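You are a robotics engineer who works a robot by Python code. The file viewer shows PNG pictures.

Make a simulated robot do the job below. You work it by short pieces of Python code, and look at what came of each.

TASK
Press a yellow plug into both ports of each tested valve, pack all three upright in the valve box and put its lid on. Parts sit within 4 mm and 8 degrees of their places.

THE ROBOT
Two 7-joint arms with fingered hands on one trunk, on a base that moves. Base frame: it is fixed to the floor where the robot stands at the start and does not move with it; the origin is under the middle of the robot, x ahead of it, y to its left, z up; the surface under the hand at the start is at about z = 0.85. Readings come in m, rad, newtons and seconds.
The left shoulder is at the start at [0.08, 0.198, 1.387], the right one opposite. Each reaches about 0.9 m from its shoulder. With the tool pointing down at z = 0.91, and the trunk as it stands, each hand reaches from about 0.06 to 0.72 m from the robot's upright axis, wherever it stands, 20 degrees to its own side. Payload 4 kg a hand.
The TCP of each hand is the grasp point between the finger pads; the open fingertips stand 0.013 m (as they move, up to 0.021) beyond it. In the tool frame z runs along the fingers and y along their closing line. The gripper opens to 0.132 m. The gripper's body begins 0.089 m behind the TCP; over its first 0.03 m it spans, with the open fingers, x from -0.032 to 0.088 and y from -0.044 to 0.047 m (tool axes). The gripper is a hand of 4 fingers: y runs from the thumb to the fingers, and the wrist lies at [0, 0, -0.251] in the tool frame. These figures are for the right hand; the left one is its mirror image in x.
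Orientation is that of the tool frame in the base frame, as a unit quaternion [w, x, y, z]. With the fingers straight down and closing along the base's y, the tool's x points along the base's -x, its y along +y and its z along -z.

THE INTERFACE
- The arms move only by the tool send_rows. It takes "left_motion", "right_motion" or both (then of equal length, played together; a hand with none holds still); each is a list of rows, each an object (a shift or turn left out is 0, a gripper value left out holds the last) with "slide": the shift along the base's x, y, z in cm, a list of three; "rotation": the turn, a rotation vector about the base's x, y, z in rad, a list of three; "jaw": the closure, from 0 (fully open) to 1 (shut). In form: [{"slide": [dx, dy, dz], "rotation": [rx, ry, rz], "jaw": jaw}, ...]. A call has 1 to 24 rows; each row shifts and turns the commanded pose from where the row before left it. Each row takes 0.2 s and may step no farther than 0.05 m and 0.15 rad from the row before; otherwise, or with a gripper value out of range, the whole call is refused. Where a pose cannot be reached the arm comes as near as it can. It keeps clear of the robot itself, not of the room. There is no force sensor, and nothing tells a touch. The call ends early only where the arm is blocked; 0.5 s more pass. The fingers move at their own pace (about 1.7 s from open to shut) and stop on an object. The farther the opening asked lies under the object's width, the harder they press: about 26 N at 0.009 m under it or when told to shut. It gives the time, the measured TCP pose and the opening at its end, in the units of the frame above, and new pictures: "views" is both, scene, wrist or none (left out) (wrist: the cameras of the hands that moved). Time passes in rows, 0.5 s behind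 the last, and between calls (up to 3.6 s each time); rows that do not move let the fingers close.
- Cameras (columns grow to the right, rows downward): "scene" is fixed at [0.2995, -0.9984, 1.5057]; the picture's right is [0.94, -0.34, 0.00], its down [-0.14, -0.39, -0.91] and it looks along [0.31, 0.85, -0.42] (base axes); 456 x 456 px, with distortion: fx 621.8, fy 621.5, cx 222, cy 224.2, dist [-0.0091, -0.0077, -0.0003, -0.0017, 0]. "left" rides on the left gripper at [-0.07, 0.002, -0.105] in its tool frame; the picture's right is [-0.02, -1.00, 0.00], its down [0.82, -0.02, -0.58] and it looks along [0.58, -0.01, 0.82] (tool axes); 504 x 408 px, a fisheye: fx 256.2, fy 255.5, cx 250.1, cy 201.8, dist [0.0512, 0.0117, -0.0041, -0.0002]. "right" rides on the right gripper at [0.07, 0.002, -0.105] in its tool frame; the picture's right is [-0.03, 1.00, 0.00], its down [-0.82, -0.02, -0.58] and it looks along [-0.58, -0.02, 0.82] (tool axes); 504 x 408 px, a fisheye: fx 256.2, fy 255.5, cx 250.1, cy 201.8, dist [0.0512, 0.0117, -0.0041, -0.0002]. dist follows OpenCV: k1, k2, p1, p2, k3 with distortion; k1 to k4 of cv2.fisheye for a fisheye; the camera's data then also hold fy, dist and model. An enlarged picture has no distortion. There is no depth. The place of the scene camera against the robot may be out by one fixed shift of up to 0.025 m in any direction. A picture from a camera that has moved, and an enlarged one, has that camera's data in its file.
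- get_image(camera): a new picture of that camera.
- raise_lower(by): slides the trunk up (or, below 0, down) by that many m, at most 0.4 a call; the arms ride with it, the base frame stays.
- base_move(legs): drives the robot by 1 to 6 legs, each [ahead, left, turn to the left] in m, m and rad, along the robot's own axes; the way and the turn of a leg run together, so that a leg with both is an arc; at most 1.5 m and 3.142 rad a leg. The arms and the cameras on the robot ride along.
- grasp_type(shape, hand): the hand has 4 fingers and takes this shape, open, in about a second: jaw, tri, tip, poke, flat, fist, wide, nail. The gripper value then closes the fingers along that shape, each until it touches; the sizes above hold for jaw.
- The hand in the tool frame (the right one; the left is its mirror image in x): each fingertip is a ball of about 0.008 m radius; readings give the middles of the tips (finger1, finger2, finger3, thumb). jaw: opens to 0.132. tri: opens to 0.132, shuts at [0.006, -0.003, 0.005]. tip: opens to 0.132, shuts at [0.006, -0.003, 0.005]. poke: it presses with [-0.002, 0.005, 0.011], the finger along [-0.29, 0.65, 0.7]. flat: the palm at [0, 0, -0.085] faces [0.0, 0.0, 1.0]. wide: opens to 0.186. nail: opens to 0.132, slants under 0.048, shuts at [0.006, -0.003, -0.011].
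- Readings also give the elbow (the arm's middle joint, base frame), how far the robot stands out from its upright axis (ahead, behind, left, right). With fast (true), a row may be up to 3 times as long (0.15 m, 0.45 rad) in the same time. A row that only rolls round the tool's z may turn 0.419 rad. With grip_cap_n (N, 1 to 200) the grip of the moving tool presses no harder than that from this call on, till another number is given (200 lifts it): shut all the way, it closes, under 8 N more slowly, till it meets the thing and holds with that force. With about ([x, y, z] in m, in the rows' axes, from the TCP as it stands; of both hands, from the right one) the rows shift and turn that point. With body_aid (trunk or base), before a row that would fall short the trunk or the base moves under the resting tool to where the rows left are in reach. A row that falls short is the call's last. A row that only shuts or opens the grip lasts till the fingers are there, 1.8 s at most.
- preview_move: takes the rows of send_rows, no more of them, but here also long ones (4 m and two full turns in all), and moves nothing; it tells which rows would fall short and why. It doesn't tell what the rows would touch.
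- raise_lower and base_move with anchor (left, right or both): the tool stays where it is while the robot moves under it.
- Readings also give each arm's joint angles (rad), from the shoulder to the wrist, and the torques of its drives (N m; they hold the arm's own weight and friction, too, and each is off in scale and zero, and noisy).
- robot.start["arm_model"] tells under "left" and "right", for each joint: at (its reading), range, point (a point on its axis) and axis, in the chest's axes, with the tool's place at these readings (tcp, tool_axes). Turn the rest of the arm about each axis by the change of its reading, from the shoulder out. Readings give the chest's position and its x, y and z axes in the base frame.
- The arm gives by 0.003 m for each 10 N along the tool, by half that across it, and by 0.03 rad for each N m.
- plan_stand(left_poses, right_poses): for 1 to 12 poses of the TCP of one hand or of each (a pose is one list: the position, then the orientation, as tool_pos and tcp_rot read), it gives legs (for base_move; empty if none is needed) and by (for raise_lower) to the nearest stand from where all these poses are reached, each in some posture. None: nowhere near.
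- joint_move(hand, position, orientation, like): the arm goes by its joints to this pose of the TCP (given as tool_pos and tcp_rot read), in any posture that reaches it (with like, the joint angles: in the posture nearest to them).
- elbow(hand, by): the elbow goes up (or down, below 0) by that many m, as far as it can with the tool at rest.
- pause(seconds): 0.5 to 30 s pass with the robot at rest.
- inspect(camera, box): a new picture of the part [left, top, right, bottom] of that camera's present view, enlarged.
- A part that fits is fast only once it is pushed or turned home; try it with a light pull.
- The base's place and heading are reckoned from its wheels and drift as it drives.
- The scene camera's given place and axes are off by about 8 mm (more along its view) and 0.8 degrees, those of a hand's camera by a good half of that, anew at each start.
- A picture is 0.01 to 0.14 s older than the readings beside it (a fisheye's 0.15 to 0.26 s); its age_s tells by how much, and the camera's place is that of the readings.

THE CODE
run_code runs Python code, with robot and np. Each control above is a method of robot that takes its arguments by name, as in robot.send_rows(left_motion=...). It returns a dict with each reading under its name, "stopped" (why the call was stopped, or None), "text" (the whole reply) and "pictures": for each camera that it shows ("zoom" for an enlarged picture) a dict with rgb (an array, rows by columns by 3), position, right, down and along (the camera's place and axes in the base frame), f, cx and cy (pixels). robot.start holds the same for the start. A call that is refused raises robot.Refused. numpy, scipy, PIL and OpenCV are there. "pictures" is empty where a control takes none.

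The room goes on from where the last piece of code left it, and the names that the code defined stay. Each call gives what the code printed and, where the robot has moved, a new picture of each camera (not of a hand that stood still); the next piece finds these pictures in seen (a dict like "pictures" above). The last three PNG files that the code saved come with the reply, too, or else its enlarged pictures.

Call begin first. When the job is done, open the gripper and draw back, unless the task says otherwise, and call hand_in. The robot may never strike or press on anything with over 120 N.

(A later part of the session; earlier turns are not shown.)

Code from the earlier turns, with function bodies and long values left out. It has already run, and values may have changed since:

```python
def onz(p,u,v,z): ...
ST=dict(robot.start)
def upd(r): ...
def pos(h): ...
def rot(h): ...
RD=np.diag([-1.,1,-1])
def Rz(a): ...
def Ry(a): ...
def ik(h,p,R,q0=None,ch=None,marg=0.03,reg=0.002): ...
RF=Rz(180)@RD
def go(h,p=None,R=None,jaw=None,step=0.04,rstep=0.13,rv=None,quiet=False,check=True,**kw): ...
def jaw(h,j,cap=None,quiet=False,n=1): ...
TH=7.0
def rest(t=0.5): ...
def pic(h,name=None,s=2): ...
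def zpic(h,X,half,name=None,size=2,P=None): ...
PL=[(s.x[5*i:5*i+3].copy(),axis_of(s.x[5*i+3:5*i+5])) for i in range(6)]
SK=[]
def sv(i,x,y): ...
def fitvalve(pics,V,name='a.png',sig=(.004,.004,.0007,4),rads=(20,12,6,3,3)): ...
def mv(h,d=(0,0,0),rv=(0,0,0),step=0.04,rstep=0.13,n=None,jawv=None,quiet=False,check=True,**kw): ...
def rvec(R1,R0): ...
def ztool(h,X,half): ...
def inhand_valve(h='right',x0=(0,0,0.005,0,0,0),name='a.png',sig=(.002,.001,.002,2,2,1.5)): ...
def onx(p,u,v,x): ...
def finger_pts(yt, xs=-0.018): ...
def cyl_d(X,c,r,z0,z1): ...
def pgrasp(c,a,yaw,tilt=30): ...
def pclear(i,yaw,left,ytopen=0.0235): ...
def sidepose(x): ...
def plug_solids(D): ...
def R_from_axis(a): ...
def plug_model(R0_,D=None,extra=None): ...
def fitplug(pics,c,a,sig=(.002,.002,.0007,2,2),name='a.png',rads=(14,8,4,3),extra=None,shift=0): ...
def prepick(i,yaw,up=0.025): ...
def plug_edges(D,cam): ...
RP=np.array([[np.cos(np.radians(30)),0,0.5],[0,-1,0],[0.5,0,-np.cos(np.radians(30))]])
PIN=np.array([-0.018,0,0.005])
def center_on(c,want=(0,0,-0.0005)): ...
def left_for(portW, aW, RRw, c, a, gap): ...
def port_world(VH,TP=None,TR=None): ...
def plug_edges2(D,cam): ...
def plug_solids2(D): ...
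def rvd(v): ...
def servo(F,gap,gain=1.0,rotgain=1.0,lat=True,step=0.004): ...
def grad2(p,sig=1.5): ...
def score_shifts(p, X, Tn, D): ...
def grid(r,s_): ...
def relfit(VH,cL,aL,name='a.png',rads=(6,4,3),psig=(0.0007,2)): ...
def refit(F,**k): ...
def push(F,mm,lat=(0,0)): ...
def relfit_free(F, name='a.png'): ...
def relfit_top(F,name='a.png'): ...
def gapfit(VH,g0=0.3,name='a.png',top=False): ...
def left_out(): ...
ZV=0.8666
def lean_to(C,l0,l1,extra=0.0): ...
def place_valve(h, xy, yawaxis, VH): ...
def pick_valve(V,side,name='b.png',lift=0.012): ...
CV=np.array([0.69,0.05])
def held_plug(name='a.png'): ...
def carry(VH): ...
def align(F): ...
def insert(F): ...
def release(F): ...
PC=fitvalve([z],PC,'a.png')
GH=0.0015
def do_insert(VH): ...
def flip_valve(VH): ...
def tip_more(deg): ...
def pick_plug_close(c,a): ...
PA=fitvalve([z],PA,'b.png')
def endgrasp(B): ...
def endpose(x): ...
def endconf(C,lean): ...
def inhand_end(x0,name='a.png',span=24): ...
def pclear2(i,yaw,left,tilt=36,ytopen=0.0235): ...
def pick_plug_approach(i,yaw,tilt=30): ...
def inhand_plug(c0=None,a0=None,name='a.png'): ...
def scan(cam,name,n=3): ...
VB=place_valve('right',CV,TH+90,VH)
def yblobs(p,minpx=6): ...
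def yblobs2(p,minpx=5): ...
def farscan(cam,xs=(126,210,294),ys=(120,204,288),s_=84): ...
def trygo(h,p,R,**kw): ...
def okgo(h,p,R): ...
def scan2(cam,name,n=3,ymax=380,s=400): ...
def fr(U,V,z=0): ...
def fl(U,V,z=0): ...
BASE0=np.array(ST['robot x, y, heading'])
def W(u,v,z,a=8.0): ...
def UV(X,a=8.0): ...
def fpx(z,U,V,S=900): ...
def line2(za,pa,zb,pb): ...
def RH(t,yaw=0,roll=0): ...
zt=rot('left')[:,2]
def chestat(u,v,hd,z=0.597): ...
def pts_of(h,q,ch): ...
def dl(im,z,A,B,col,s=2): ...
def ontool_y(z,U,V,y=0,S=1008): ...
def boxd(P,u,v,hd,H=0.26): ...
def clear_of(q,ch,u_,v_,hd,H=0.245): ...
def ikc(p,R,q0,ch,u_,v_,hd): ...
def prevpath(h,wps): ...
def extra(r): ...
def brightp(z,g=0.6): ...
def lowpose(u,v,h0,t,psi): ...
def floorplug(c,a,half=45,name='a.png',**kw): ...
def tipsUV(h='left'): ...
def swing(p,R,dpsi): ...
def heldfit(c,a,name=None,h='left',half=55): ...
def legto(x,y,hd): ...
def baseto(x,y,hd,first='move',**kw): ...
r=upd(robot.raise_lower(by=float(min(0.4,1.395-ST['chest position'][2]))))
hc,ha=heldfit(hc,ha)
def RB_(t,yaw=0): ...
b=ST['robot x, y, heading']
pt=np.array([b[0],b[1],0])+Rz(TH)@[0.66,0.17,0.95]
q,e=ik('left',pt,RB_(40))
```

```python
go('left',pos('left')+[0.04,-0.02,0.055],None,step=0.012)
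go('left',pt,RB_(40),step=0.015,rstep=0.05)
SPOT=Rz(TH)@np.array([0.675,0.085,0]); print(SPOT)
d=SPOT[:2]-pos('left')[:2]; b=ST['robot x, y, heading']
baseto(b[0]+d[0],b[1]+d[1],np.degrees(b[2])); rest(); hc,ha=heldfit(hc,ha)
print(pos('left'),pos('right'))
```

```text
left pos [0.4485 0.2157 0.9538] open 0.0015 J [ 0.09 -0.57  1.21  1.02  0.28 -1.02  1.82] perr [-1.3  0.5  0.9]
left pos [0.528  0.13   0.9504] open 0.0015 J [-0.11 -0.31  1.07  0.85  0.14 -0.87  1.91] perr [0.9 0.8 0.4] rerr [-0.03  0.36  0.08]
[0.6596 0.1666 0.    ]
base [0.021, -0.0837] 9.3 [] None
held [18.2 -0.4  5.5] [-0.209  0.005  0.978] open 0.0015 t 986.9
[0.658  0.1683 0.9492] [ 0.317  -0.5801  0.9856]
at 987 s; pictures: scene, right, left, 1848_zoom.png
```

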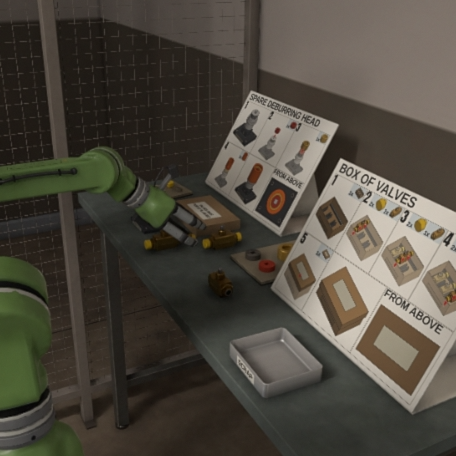

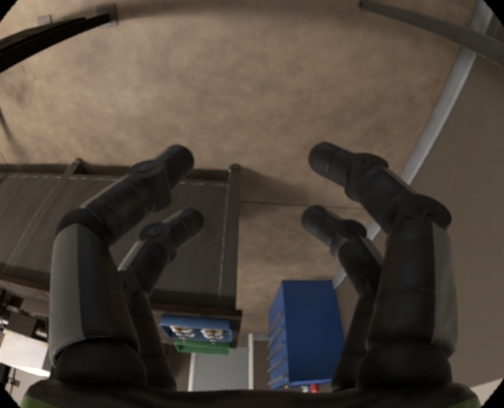

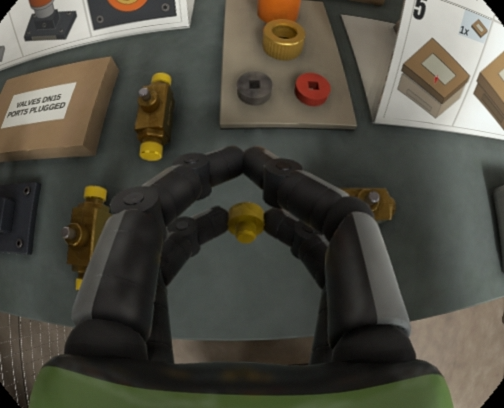

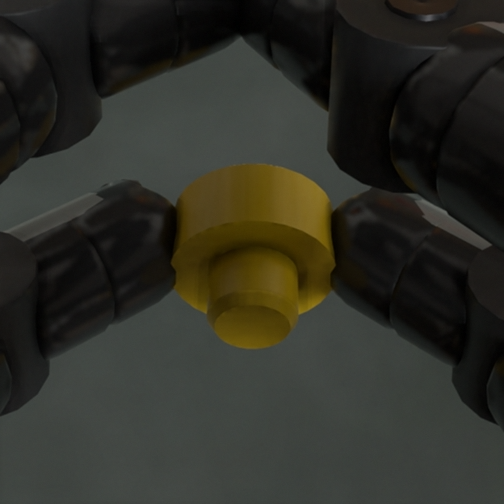

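```python
print(PA,PC,VB,ZV)
z=zpic('left',PA[:3],50)
cs=[onz(z,*c,0.8667) for c,a in yblobs2(z) if a>300]; print(np.round(cs,4))
pl=pic('left')
print(onz(pl,151,150,0.8667),onz(pl,161,80,0.8667))
HC=np.array([0.0182,-0.0004,0.0047])
R=RB_(25); tgt=np.r_[SPOT[:2]+Rz(TH)[:2,0]*0.005,0.8628]
print(np.round(ik('left',tgt-R@HC,R)[0],2))
go('left',tgt-R@HC+[0,0,0.015],R,step=0.012,rstep=0.04); rest()
z=pic('left'); mv('left',tgt-(z['TP']+z['TR']@HC),step=0.003); rest()
z=pic('left'); print('plug centre now',z['TP']+z['TR']@HC)
hc,ha=heldfit(hc,ha,name='a.png')
```

```text
[  0.7655   0.2457   0.8678 187.4813] [  0.6354   0.2832   0.8671 186.4278] [ 0.69    0.05    0.8666 97.    ] 0.8666
[[0.7532 0.2757 0.8667]]
[0.7139 0.2665 0.8667] [0.7984 0.2813 0.8667]
[-0.11 -0.14  0.63  0.83 -0.3  -0.23  2.01]
left pos [0.6666 0.1675 0.8973] open 0.0017 J [-0.12 -0.21  0.74  0.83 -0.26 -0.28  2.  ] perr [-1.3 -0.6  1. ] rerr [-0.13  0.29  0.  ]
left pos [0.6679 0.1678 0.8815] open 0.0017 J [-0.12 -0.16  0.66  0.82 -0.33 -0.24  2.05]
plug centre now [0.6643 0.1671 0.863 ]
held [17.5 -0.3  4.6] [-0.205  0.009  0.979] open 0.0017 t 991.3
at 991 s; pictures: scene, left, a.png
```

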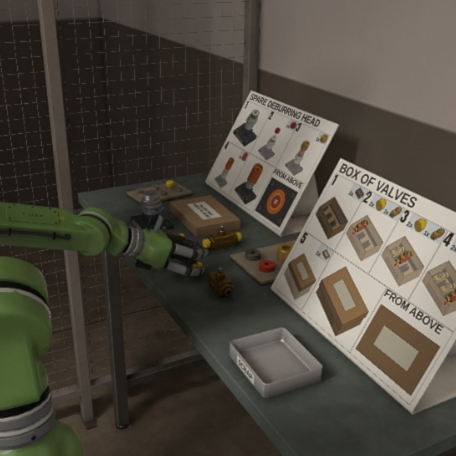

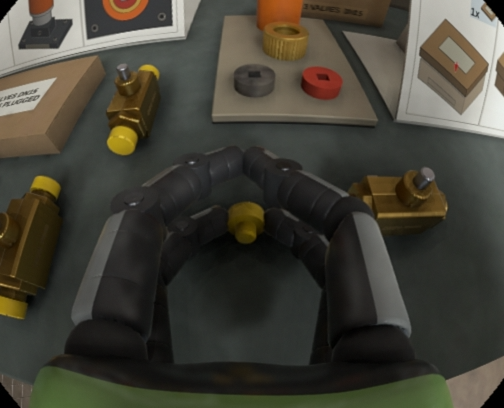

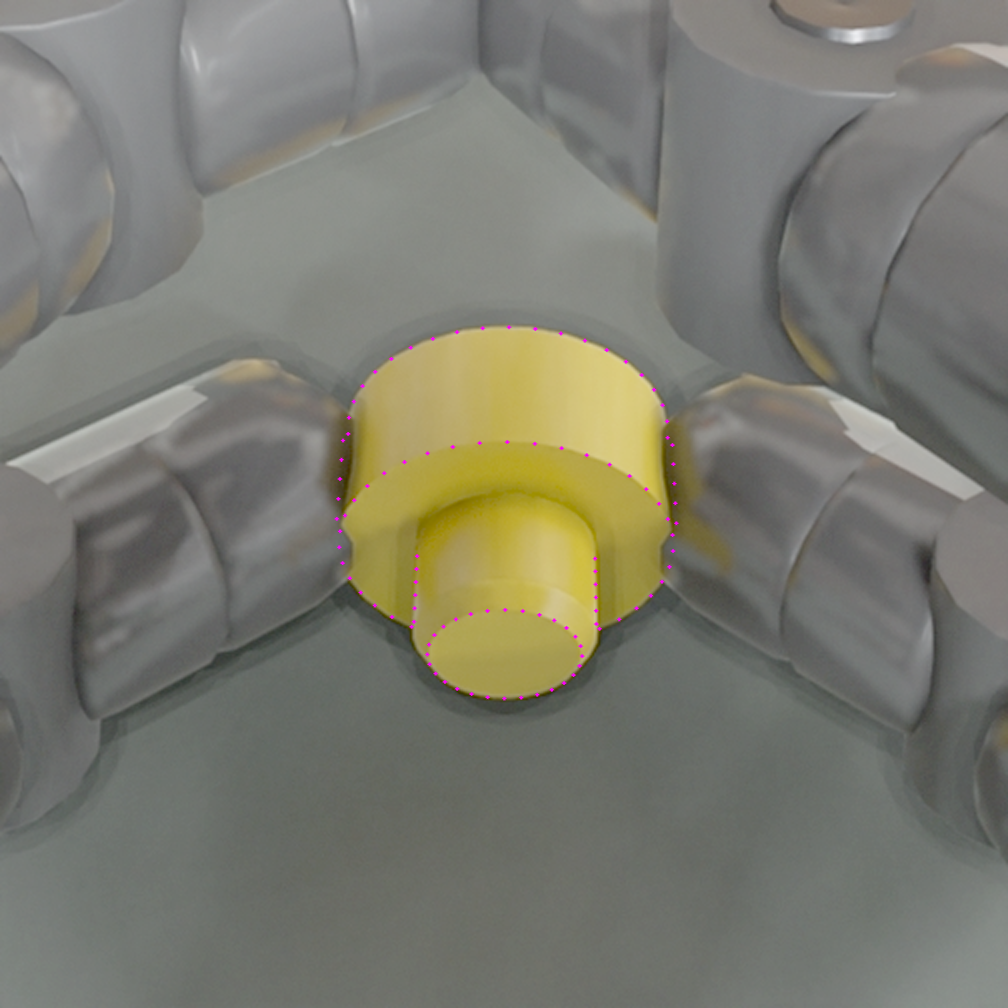

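```python
jaw('left',0.72,cap=6,n=4); rest()
mv('left',[-0.005,0,0.03],step=0.008); rest()
def benchplug(c,a,h='left',half=45,name='a.png',zc=None,sig=(.003,.003,.001,5,5),seek=True):
    z=zpic(h,c,half)
    if seek:
        bl=sorted([(np.linalg.norm(onz(z,*cc,c[2])-c),k,onz(z,*cc,c[2])) for k,(cc,ar) in enumerate(yblobs2(z)) if ar>1500]); c=bl[0][2]+np.array(a)*0.0012
    c2,a2=fitplug([brightp(z)],c,a,sig=sig,rads=(30,18,10,5,3),name=name)
    print('elev',np.degrees(np.arcsin(a2[2])).round(1),'yaw',np.degrees(np.arctan2(a2[1],a2[0])).round(1)); return c2,a2,z
Pc,Pa,z=benchplug(np.array([0.664,0.167,0.8618]),Rz(TH)[:,0])
```

```text
jaw 0.72 0.0369 [[-0.0178, 0.0251, 0.0056], [0.018, 0.0266, 0.0057], [0.0173, -0.0267, 0.0046], [-0.0174, -0.0259, 0.0053]]
left pos [0.6624 0.1695 0.9106] open 0.0369 J [-0.12 -0.27  0.8   0.87 -0.19 -0.32  1.95]
n 76 med px 0.56 shifts [0. 0.]
plug [650.3709 164.6147 860.7096] d [ 0.8698  0.1117 -1.0904] axis [ 0.9912  0.132  -0.0046] dtilt [-0.5868  0.2633] sd [0.0991 0.0361 0.3313] [0.2449 0.3919]
elev -0.3 yaw 7.6
at 995 s; pictures: scene, left, a.png
```

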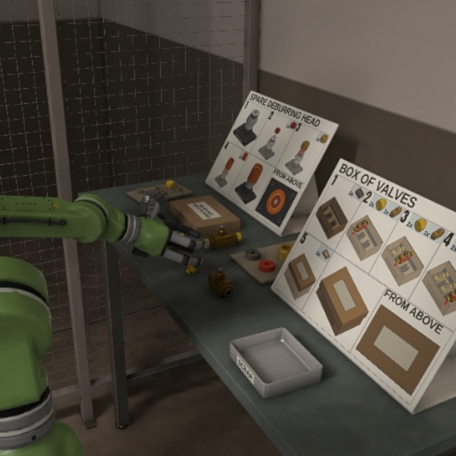

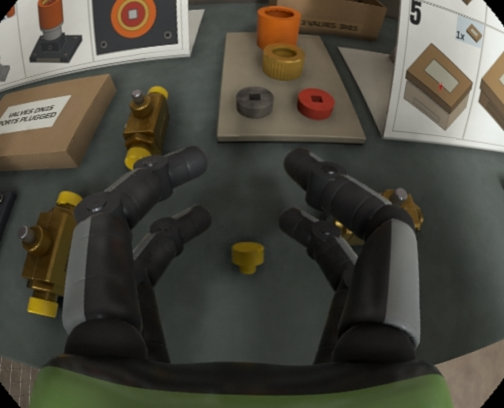

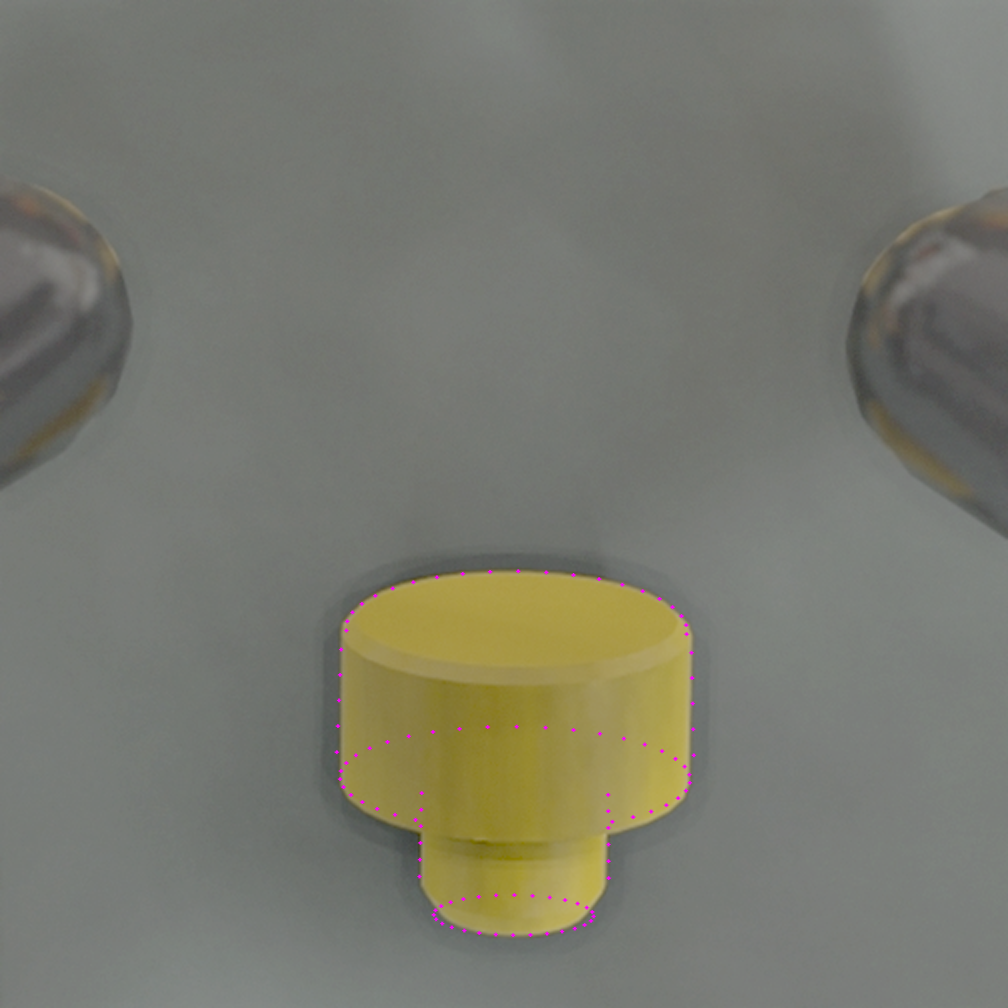

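```python
a0=Rz(7.6)@np.array([np.cos(np.radians(36)),0,np.sin(np.radians(36))])
Pc,Pa,z=benchplug(np.array([0.651,0.1647,0.8622]),a0,seek=False)
print(GH,RP,SK,PL, ST['robot x, y, heading'])
```

```text
n 85 med px 0.51 shifts [0. 0.]
plug [650.0005 164.6351 862.9204] d [-0.9995 -0.0649  0.7204] axis [0.7826 0.1051 0.6136] dtilt [ 0.1074 -1.8492] sd [0.1034 0.032  0.3282] [0.1696 0.1772]
elev 37.9 yaw 7.6
0.0015 [[ 0.866  0.     0.5  ]
 [ 0.    -1.     0.   ]
 [ 0.5    0.    -0.866]] [array([0.6669, 0.5792, 0.8669]), array([0.716 , 0.5917, 0.8679]), array([0.7647, 0.6041, 0.868 ]), array([0.6557, 0.6263, 0.8678]), array([0.7044, 0.6385, 0.8674]), array([0.7534, 0.6517, 0.8665])] [(array([0.6444, 0.6163, 0.8734]), array([-0.024 , -0.0197,  0.9995])), (array([0.6833, 0.6243, 0.8714]), array([ 0.0074, -0.0123,  0.9999])), (array([0.7171, 0.6522, 0.8718]), array([0.0681, 0.0596, 0.9959])), (array([0.7473, 0.6351, 0.872 ]), array([-0.0609, -0.183 ,  0.9812])), (array([0.6918, 0.5802, 0.8715]), array([ 0.0068, -0.0107,  0.9999])), (array([0.7337, 0.5985, 0.872 ]), array([0.0964, 0.0445, 0.9943]))] [0.0207, -0.0837, 0.162]
at 995 s; pictures: a.png
```

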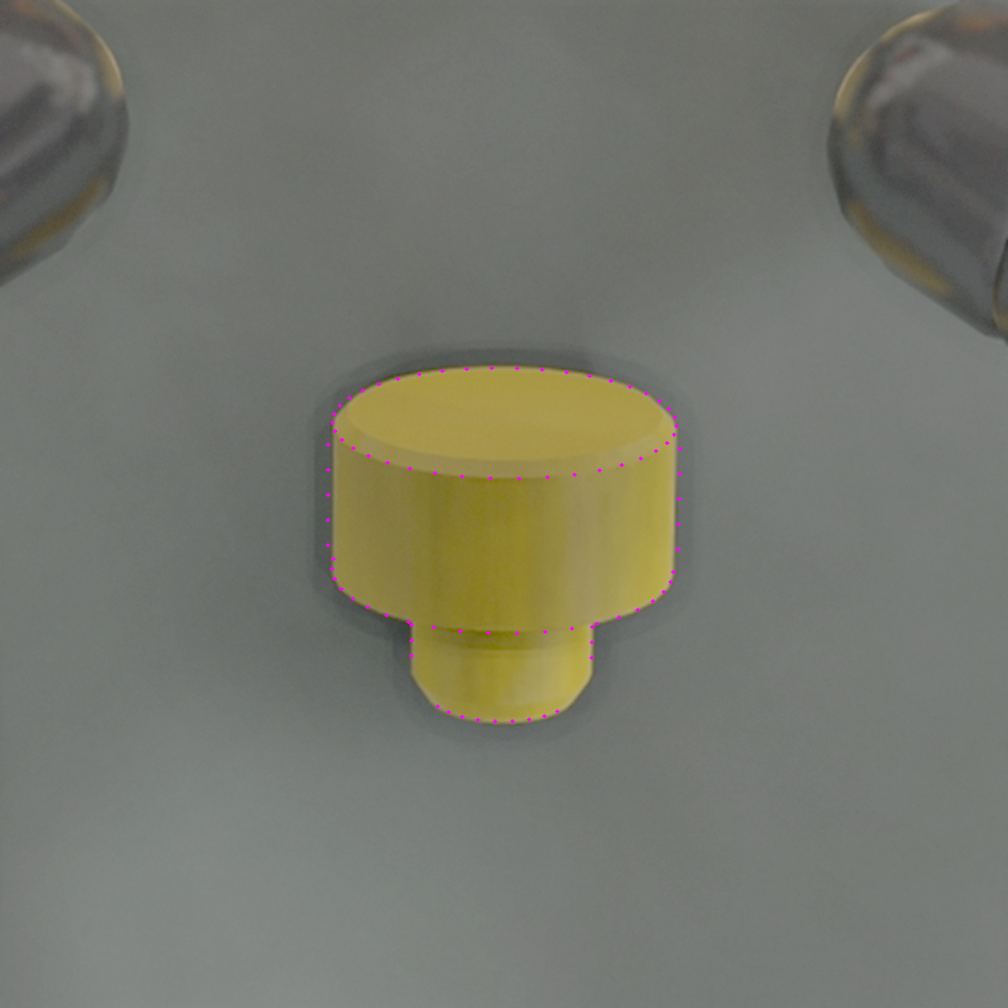

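```python
go('left',[0.645,0.17,0.97],RB_(45),step=0.015,rstep=0.06)
go('left',[0.64,0.19,0.97],RB_(82),step=0.015,rstep=0.06)
zt=rot('left')[:,2]; mv('left',rv=-zt*np.pi*0.999,rstep=0.3)
baseto(0.197,0.231,9.4,anchor='left')
print(pos('left'),pos('right'),ST['left_joint angles'],rot('left'))
```

```text
left pos [0.6462 0.1683 0.971 ] open 0.0369 J [-0.1  -0.35  1.16  0.87  0.23 -1.05  1.93] perr [ 1.2 -1.7  1. ] rerr [ 0.05 -0.52 -0.16]
left pos [0.6375 0.1907 0.9684] open 0.0369 J [-0.04  0.36  1.02  0.24  0.56 -1.79  2.13] perr [-2.5  0.7 -1.6] rerr [-0.16  0.41 -0.11]
Traceback (most recent call last):
  File "code161", line 3, in <module>
    zt=rot('left')[:,2]; mv('left',rv=-zt*np.pi*0.999,rstep=0.3)
                         ~~^^^^^^^^^^^^^^^^^^^^^^^^^^^^^^^^^^^^^
  File "code45", line 7, in mv
    if 'every row is in reach' not in t: raise RuntimeError('not moved: '+t)
                                         ^^^^^^^^^^^^^^^^^^^^^^^^^^^^^^^^^^^
RuntimeError: not moved: left hand would fall short: row 4, 5, 6, 7, 8, 9, 10, 11 (row 4: joint 4, 7 at its end (1 is at the shoulder); short by 0.001 m and 0.209 rad; another posture of the arm reaches the last pose; with body_aid the robot looks for a place from which the rows are in reach)
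left fingertips at the last pose, as now bent (base frame): [[0.624, 0.163, 0.962], [0.66, 0.166, 0.966], [0.653, 0.22, 0.967], [0.618, 0.215, 0.962]]
at 1000 s; pictures: scene, left
```

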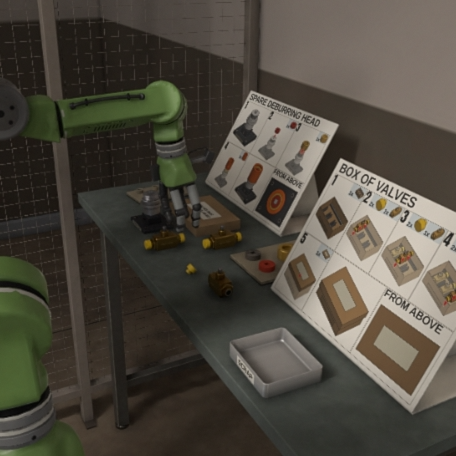

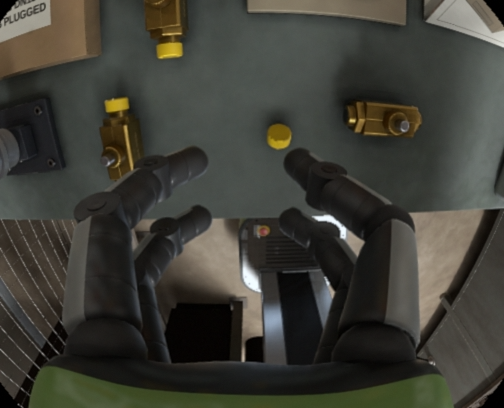

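```python
mv('left',rv=zt*np.pi*0.999,rstep=0.3)
baseto(0.197,0.231,9.4,anchor='left')
print(pos('left'),pos('right'),ST['left_joint angles'],rot('left'))
```

```text
left pos [0.6389 0.1891 0.9688] open 0.0369 J [-0.05  0.39  0.77  0.6   0.65 -1.98 -0.91]
base [0.1968, 0.2274] 10.1 [] None
[0.6382 0.1915 0.9691] [ 0.5018 -0.2679  0.9853] [-0.773, -0.162, 1.199, 0.815, 0.679, -2.185, -0.084] [[ 0.9811  0.146   0.1267]
 [ 0.1447 -0.9893  0.0193]
 [ 0.1282 -0.0006 -0.9918]]
at 1010 s; pictures: scene, right, left
```

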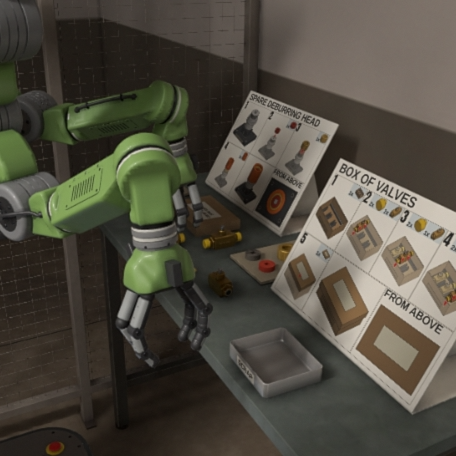

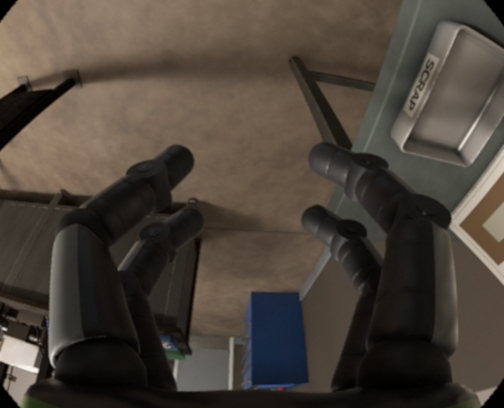

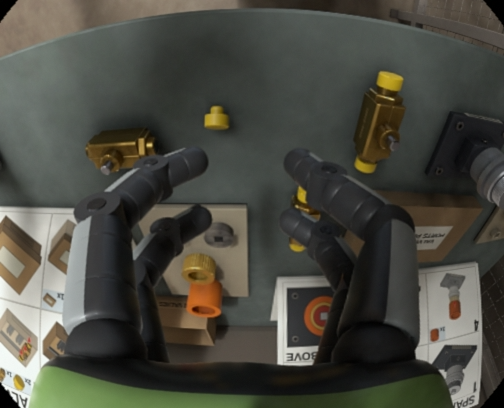

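```python
rest(); pl=pic('left')
c0=(onz(pl,390,80,0.8667)+onz(pl,366,166,0.8667))/2; print(c0)
zc=zpic('left',c0,65,P=pl); Cn=fitvalve([zc],np.r_[c0[:2],ZV,188.8],name='a.png',rads=(25,15,8,4,3))
def mk_map(Cn,Co):
    dy=Cn[3]-Co[3]
    return (lambda p: np.r_[Cn[:2],0]+Rz(dy)@(np.array(p,float)-np.r_[Co[:2],0])),dy
OW,dy=mk_map(Cn,PC); print(dy,OW(VB[:3]))
zb=zpic('left',OW(VB[:3]),55,P=pl); Bn=fitvalve([zb],np.r_[OW(VB[:3]),VB[3]+dy],name='b.png',rads=(25,15,8,4,3))
print('yaw from the two places',np.degrees(np.arctan2(*(Cn-Bn)[1::-1])-np.arctan2(*(PC-VB)[1::-1])),np.linalg.norm((Cn-Bn)[:2]),np.linalg.norm((PC-VB)[:2]))
```

```text
[0.6226 0.3061 0.8667]
n 169 med px 0.56 shifts [0. 0.]
valve [  0.6217   0.3063   0.8664 189.2036] d [-0.8818  0.28   -0.211 ]
2.7757835418925367 [0.6876 0.0761 0.8666]
n 182 med px 0.43 shifts [0. 0.]
valve [ 0.6857  0.0744  0.8662 99.7416] d [-1.9321 -1.7093 -0.3894]
yaw from the two places 2.221474716949393 0.2406056056748179 0.23948241545837182
at 1011 s; pictures: scene, a.png, b.png
```

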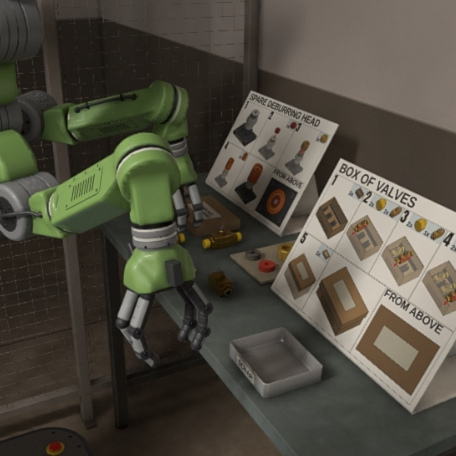

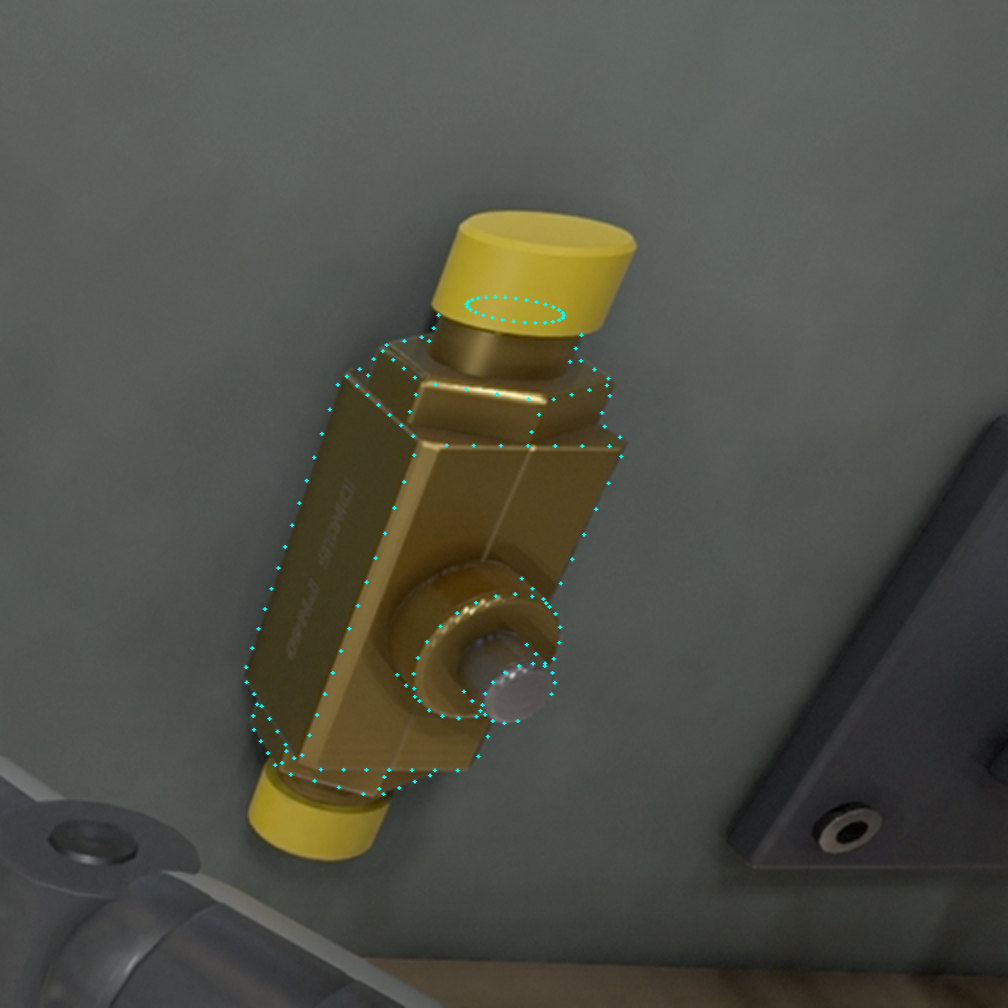

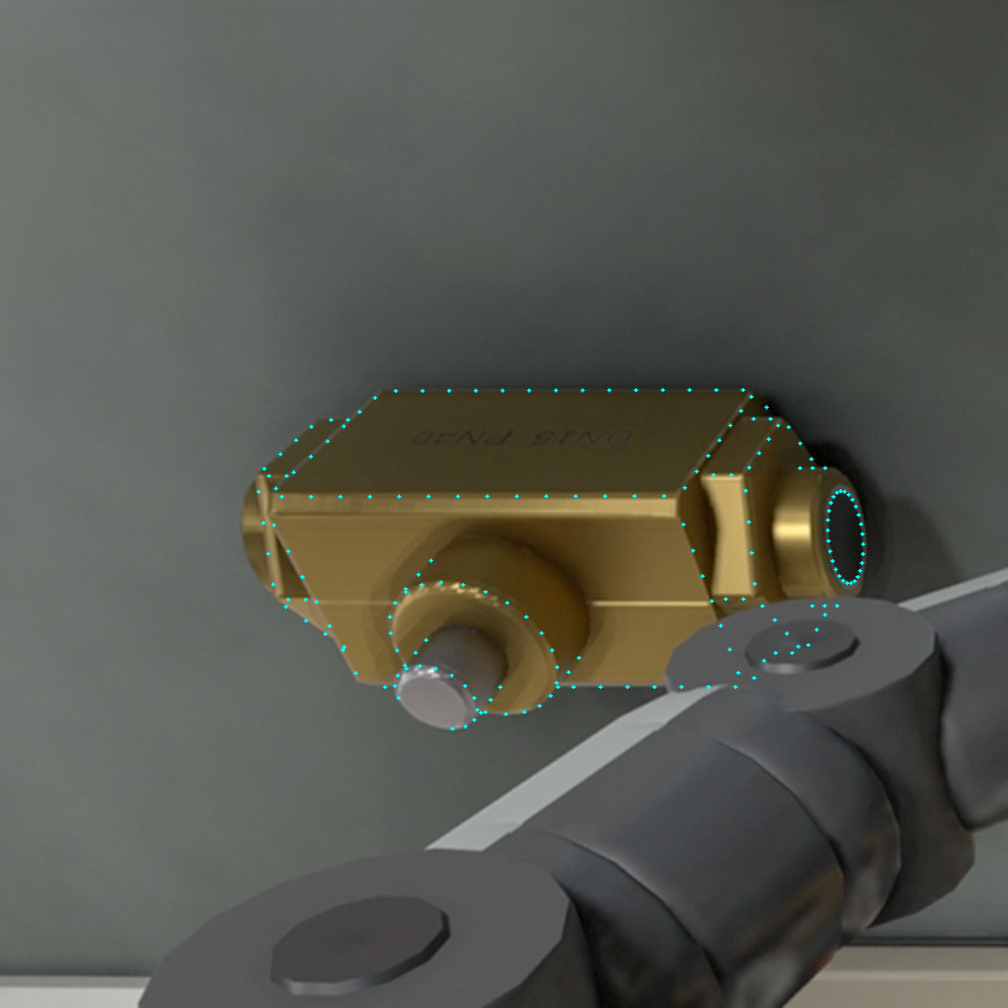

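```python
OLD=dict(TH=TH,CV=np.array(CV),VB=VB.copy(),PA=PA.copy(),PC=PC.copy(),PL=list(PL),SK=list(SK))
Cn2=Cn.copy(); Cn2[3]=PC[3]+2.6; OW,dy=mk_map(Cn2,OLD['PC'])
TH=7+dy; CV=OW([*OLD['CV'][:2],0])[:2]; VB=np.r_[OW(OLD['VB'][:3]),OLD['VB'][3]+dy]; PA=np.r_[OW(OLD['PA'][:3]),OLD['PA'][3]+dy]; PC=Cn.copy()
PL=[(OW(c),Rz(dy)@a) for c,a in OLD['PL']]; SK=[OW(s) for s in OLD['SK']]
print(TH,CV,VB,PA,OW([*BASE0[:2],0]))
Pc,Pa,z=benchplug(Pc,Pa,seek=True,name=None)
yawp=np.degrees(np.arctan2(Pa[1],Pa[0])); R=Rz(yawp)@RF@Ry(-3)
tgt=Pc+Pa*GH-R@PIN
go('left',tgt+[0,0,0.035],R,step=0.015,rstep=0.06); rest()
Pc,Pa,z=benchplug(Pc,Pa,seek=False,half=50)
```

```text
9.599999999999994 [0.6869 0.0759] [ 0.6869  0.0759  0.8666 99.6   ] [  0.7534   0.2749   0.8678 190.0813] [0.195 0.23  0.   ]
n 86 med px 0.3 shifts [0. 0.]
plug [648.8543 165.2828 862.8638] d [ 1.6877  0.1554 -0.793 ] axis [0.7783 0.1117 0.6179] dtilt [-0.3814 -0.342 ] sd [0.2241 0.0565 0.4745] [0.224  0.2052]
elev 38.2 yaw 8.2
left pos [0.6689 0.1677 0.9028] open 0.0369 J [-0.72  0.23  0.85  0.51  0.69 -2.   -0.23] perr [ 0.8 -0.3 -0. ] rerr [ 0.11 -0.12  0.09]
n 86 med px 0.48 shifts [0. 0.]
plug [649.6627 164.8181 862.5622] d [ 0.8084 -0.4647 -0.3016] axis [0.7841 0.1083 0.611 ] dtilt [0.1927 0.514 ] sd [0.1016 0.0335 0.3177] [0.1787 0.1805]
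elev 37.7 yaw 7.9
at 1013 s; pictures: scene, left, a.png
```

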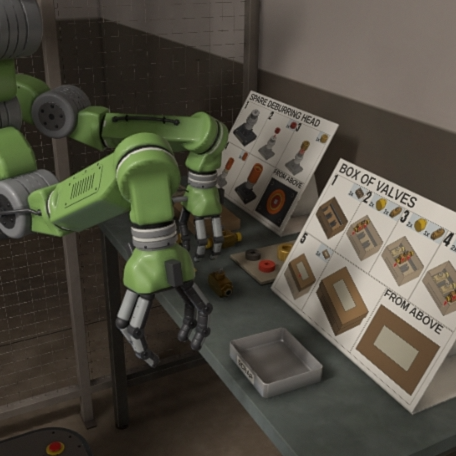

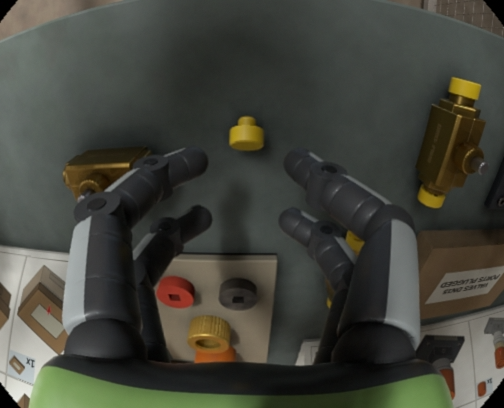

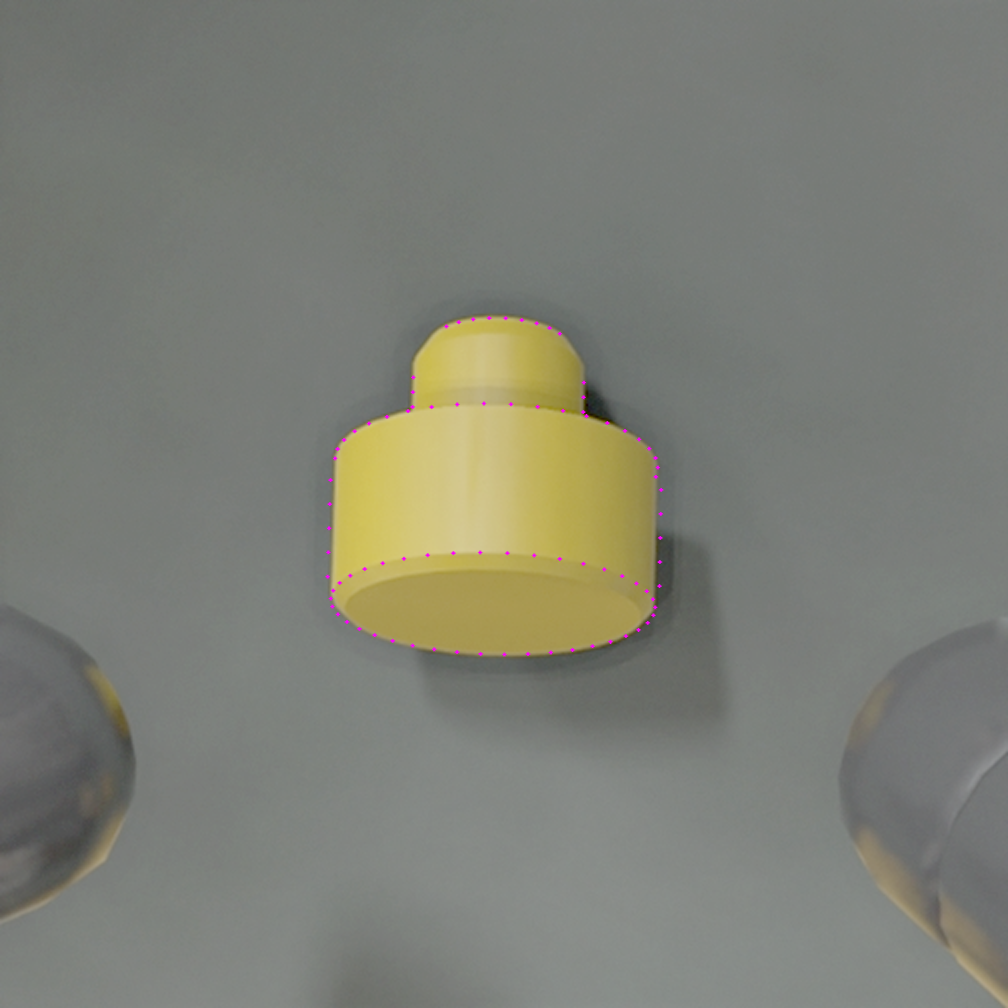

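```python
jaw('left',0.755,n=2)
def settle_on(tgtfun,c,a,n=2,tol=0.0007):
    for k in range(n+1):
        z=zpic('left',c,50); c,a=fitplug([brightp(z)],c,a,sig=(.002,.002,.0004,2,2),rads=(14,8,4,3),name='a.png')
        d=tgtfun(c,a)-(z['TP']+z['TR']@PIN); print('  to go (mm)',np.round(d*1000,1))
        if np.linalg.norm(d)<tol or k==n: break
        mv('left',d,step=0.005,quiet=True); rest()
    return c,a,z
Pc[2]=0.8627
z=pic('left'); mv('left',Pc+Pa*0.0008+[0,0,0.004]-(z['TP']+z['TR']@PIN),step=0.006); rest()
Pc,Pa,z=settle_on(lambda c,a:c+a*0.0008,Pc,Pa)
print([np.round(z['TP']+z['TR']@np.array(t),4) for t in ST['left_fingertips']])
```

```text
jaw 0.755 0.0328 [[-0.0185, 0.0243, 0.0067], [0.0184, 0.0236, 0.0047], [0.0174, -0.0242, 0.0052], [-0.0176, -0.0242, 0.0056]]
left pos [0.6664 0.1685 0.8723] open 0.0331 J [-0.72  0.26  0.76  0.5   0.64 -1.9  -0.28]
n 84 med px 0.42 shifts [0. 0.]
plug [649.5571 165.1459 862.7446] d [-0.1056  0.3278  0.0446] axis [0.7809 0.1081 0.6152] dtilt [ 0.0133 -0.3016] sd [0.0838 0.0289 0.1993] [0.1429 0.1386]
  to go (mm) [ 0.9 -0.9 -5.1]
n 82 med px 0.44 shifts [0. 0.]
plug [649.7646 166.2438 863.0461] d [0.2076 1.0979 0.3015] axis [0.7805 0.1062 0.6161] dtilt [ 0.1076 -0.0535] sd [0.0825 0.0306 0.192 ] [0.1459 0.1343]
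  to go (mm) [-0.7  0.8  0.4]
n 77 med px 0.42 shifts [0. 0.]
plug [649.6592 165.5565 862.9481] d [-0.1054 -0.6873 -0.098 ] axis [0.7812 0.1076 0.615 ] dtilt [-0.0786  0.0723] sd [0.0792 0.0307 0.1859] [0.1531 0.1317]
  to go (mm) [-0.3 -0.   0.2]
[array([0.6535, 0.1415, 0.8615]), array([0.6899, 0.1474, 0.8616]), array([0.6822, 0.1946, 0.8612]), array([0.6465, 0.1904, 0.863 ])]
at 1018 s; pictures: scene, left, a.png
```

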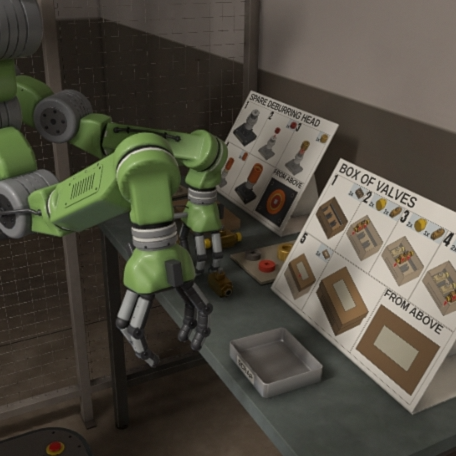

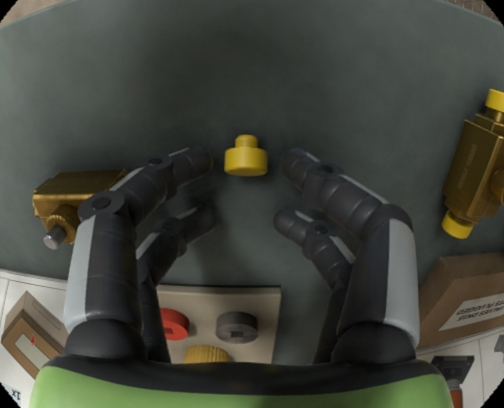

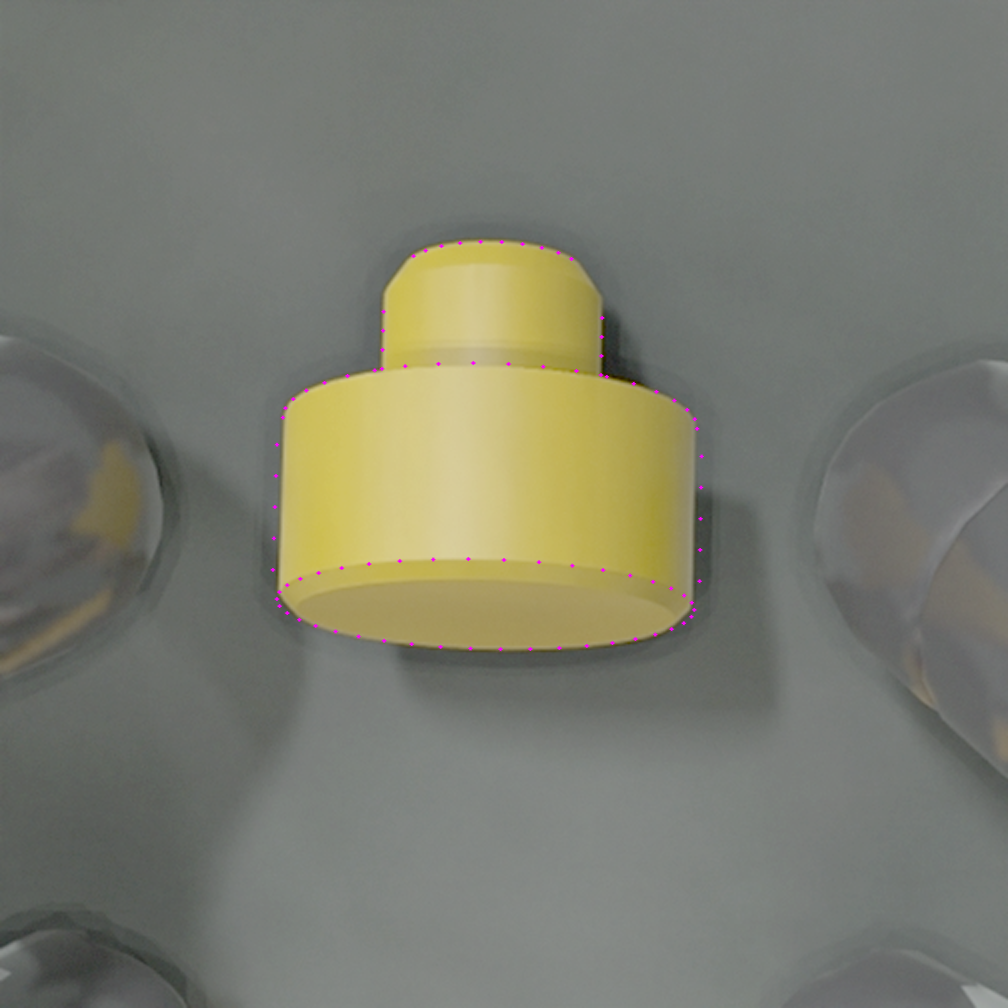

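```python
jaw('left',1,cap=4,quiet=True); jaw('left',1,cap=6,n=4); rest()
hc,ha=heldfit(z['TR'].T@(Pc-z['TP']),z['TR'].T@Pa)
mv('left',[0,0,0.006],step=0.003); rest(); hc,ha=heldfit(hc,ha)
upd(robot.pause(seconds=5)); hc,ha=heldfit(hc,ha,name='a.png')
```

```text
jaw 1 0.0101 [[-0.0182, 0.0175, 0.0053], [0.0176, 0.0054, 0.0052], [0.0179, -0.0078, 0.005], [-0.0181, -0.0158, 0.005]]
held [-19.1   0.6   4.8] [ 0.76  -0.005 -0.65 ] open 0.01 t 1021.2
left pos [0.6679 0.1674 0.8745] open 0.0100 J [-0.72  0.26  0.76  0.5   0.64 -1.9  -0.28]
held [-19.1   0.6   4.8] [ 0.76  -0.002 -0.649] open 0.01 t 1022.4
held [-19.    0.3   5. ] [ 0.76 -0.01 -0.65] open 0.0098 t 1027.4
at 1027 s; pictures: scene, left, a.png
```

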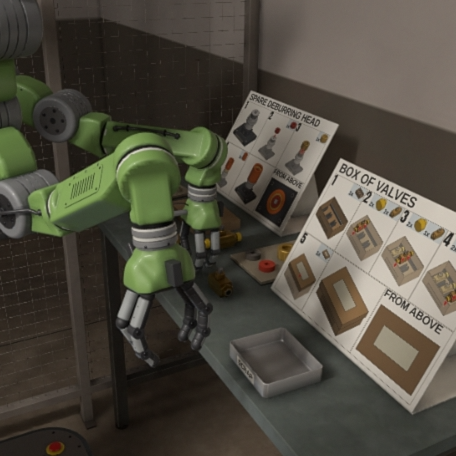

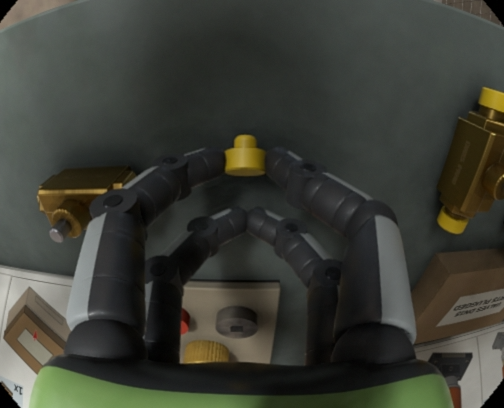

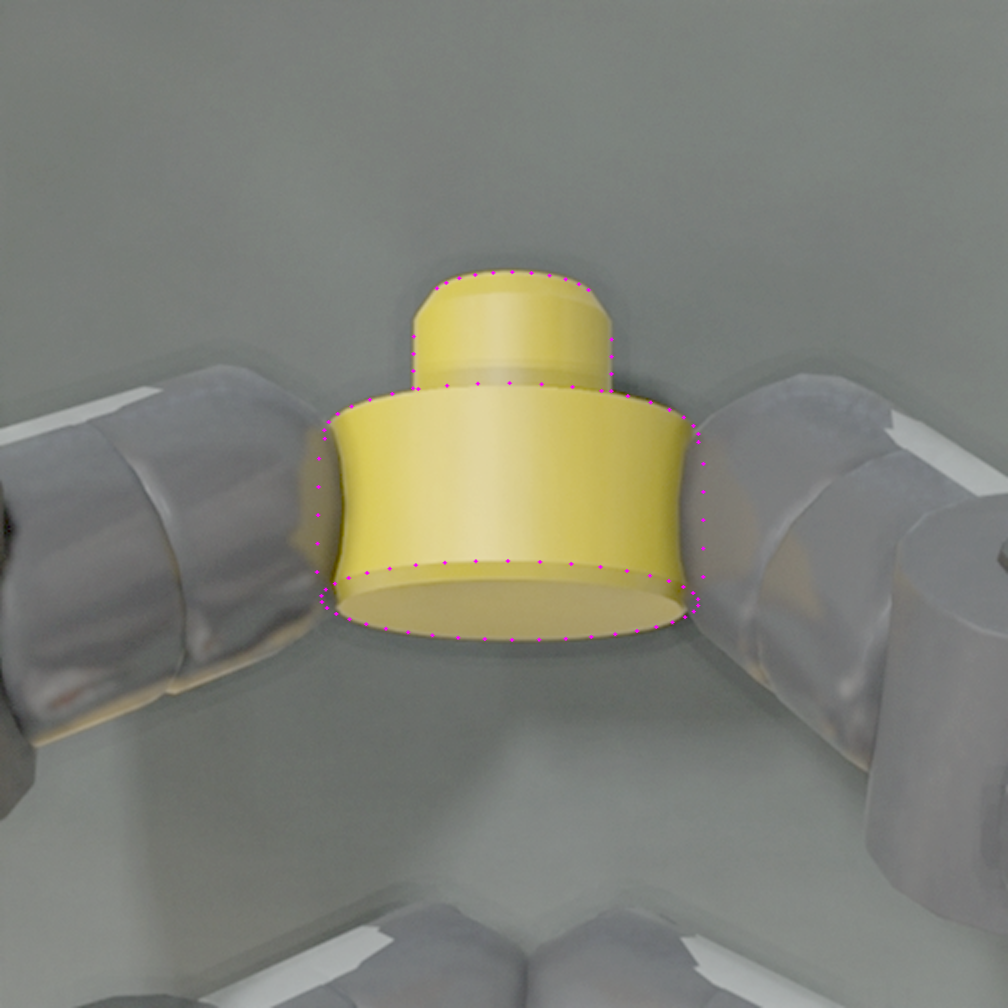

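```python
def upright_pose(c,a,xy,zc,yaw):
    yt=np.array([0,1.,0]); yt-=a*(a@yt); yt/=np.linalg.norm(yt); Tm=np.array([np.cross(yt,a),yt,a]).T
    yW=Rz(yaw)@np.array([0,-1.,0]); aW=np.array([0,0,1.]); Wm=np.array([np.cross(yW,aW),yW,aW]).T
    R=Wm@Tm.T; return np.r_[xy,zc]-R@c,R
for yw in (-30,-45,-55):
    p,R=upright_pose(hc,ha,[0.655,0.175],0.864,TH+yw); q,e=ik('left',p,R); print(yw,np.round(q,2),e,'cam',np.round(p+R@[-0.078,0,-0.105],3),np.round(p+R@[-0.093,0,-0.126],3),np.round(R[:,2],2))
```

```text
-30 [-0.85 -0.44  0.7   1.28 -0.14 -0.86 -0.86] 5.307107121091935e-07 cam [0.541 0.218 0.891] [0.517 0.227 0.893] [ 0.71 -0.26 -0.65]
-45 [-0.7  -0.45  0.68  1.31  0.31 -0.8  -1.51] 7.050251159152418e-07 cam [0.556 0.246 0.891] [0.535 0.261 0.893] [ 0.62 -0.43 -0.65]
-55 [-0.6  -0.39  0.6   1.35  0.64 -0.9  -1.88] 8.24211522257526e-07 cam [0.569 0.262 0.891] [0.551 0.28  0.893] [ 0.54 -0.54 -0.65]
at 1027 s; pictures: none, as the robot has not moved
```

```python
XY=np.array([0.655,0.175]); YP=TH-30
p,R=upright_pose(hc,ha,XY,0.864,YP)
mv('left',[0,0,0.02],step=0.008)
go('left',p+[0,0,0.012],R,step=0.012,rstep=0.05); rest()
hc,ha=heldfit(hc,ha); p,R=upright_pose(hc,ha,XY,0.8641,YP)
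z=pic('left'); mv('left',p-z['TP']+[0,0,0.002],rvec(R,z['TR']),step=0.004); rest()
z=pic('left'); print(z['TP']+z['TR']@hc,z['TR']@ha)
mv('left',[0,0,0.8642-(z['TP']+z['TR']@hc)[2]],n=2); rest()
z=pic('left'); hc,ha=heldfit(hc,ha,name='a.png'); print(z['TP']+z['TR']@hc,z['TR']@ha)
```

```text
left pos [0.6687 0.1673 0.8924] open 0.0098 J [-0.72  0.24  0.83  0.5   0.67 -1.96 -0.24]
left pos [0.6613 0.1719 0.897 ] open 0.0098 J [-0.87 -0.48  0.76  1.3  -0.13 -0.92 -0.86] perr [-1.7 -0.3  3.3] rerr [ 0.44  0.23 -0.46]
held [-18.5   0.3   6. ] [ 0.76  -0.013 -0.65 ] open 0.0098 t 1033.8
left pos [0.6621 0.1735 0.8834] open 0.0098 J [-0.86 -0.46  0.72  1.28 -0.15 -0.86 -0.86]
[0.6552 0.1762 0.8655] [-0.0028  0.0043  1.    ]
left pos [0.6613 0.1734 0.8827] open 0.0098 J [-0.86 -0.46  0.72  1.28 -0.15 -0.85 -0.86]
held [-18.7   0.3   5.6] [ 0.76  -0.016 -0.65 ] open 0.0098 t 1036.7
[0.6548 0.1746 0.8649] [-0.0016  0.0069  1.    ]
at 1037 s; pictures: scene, left, a.png
```

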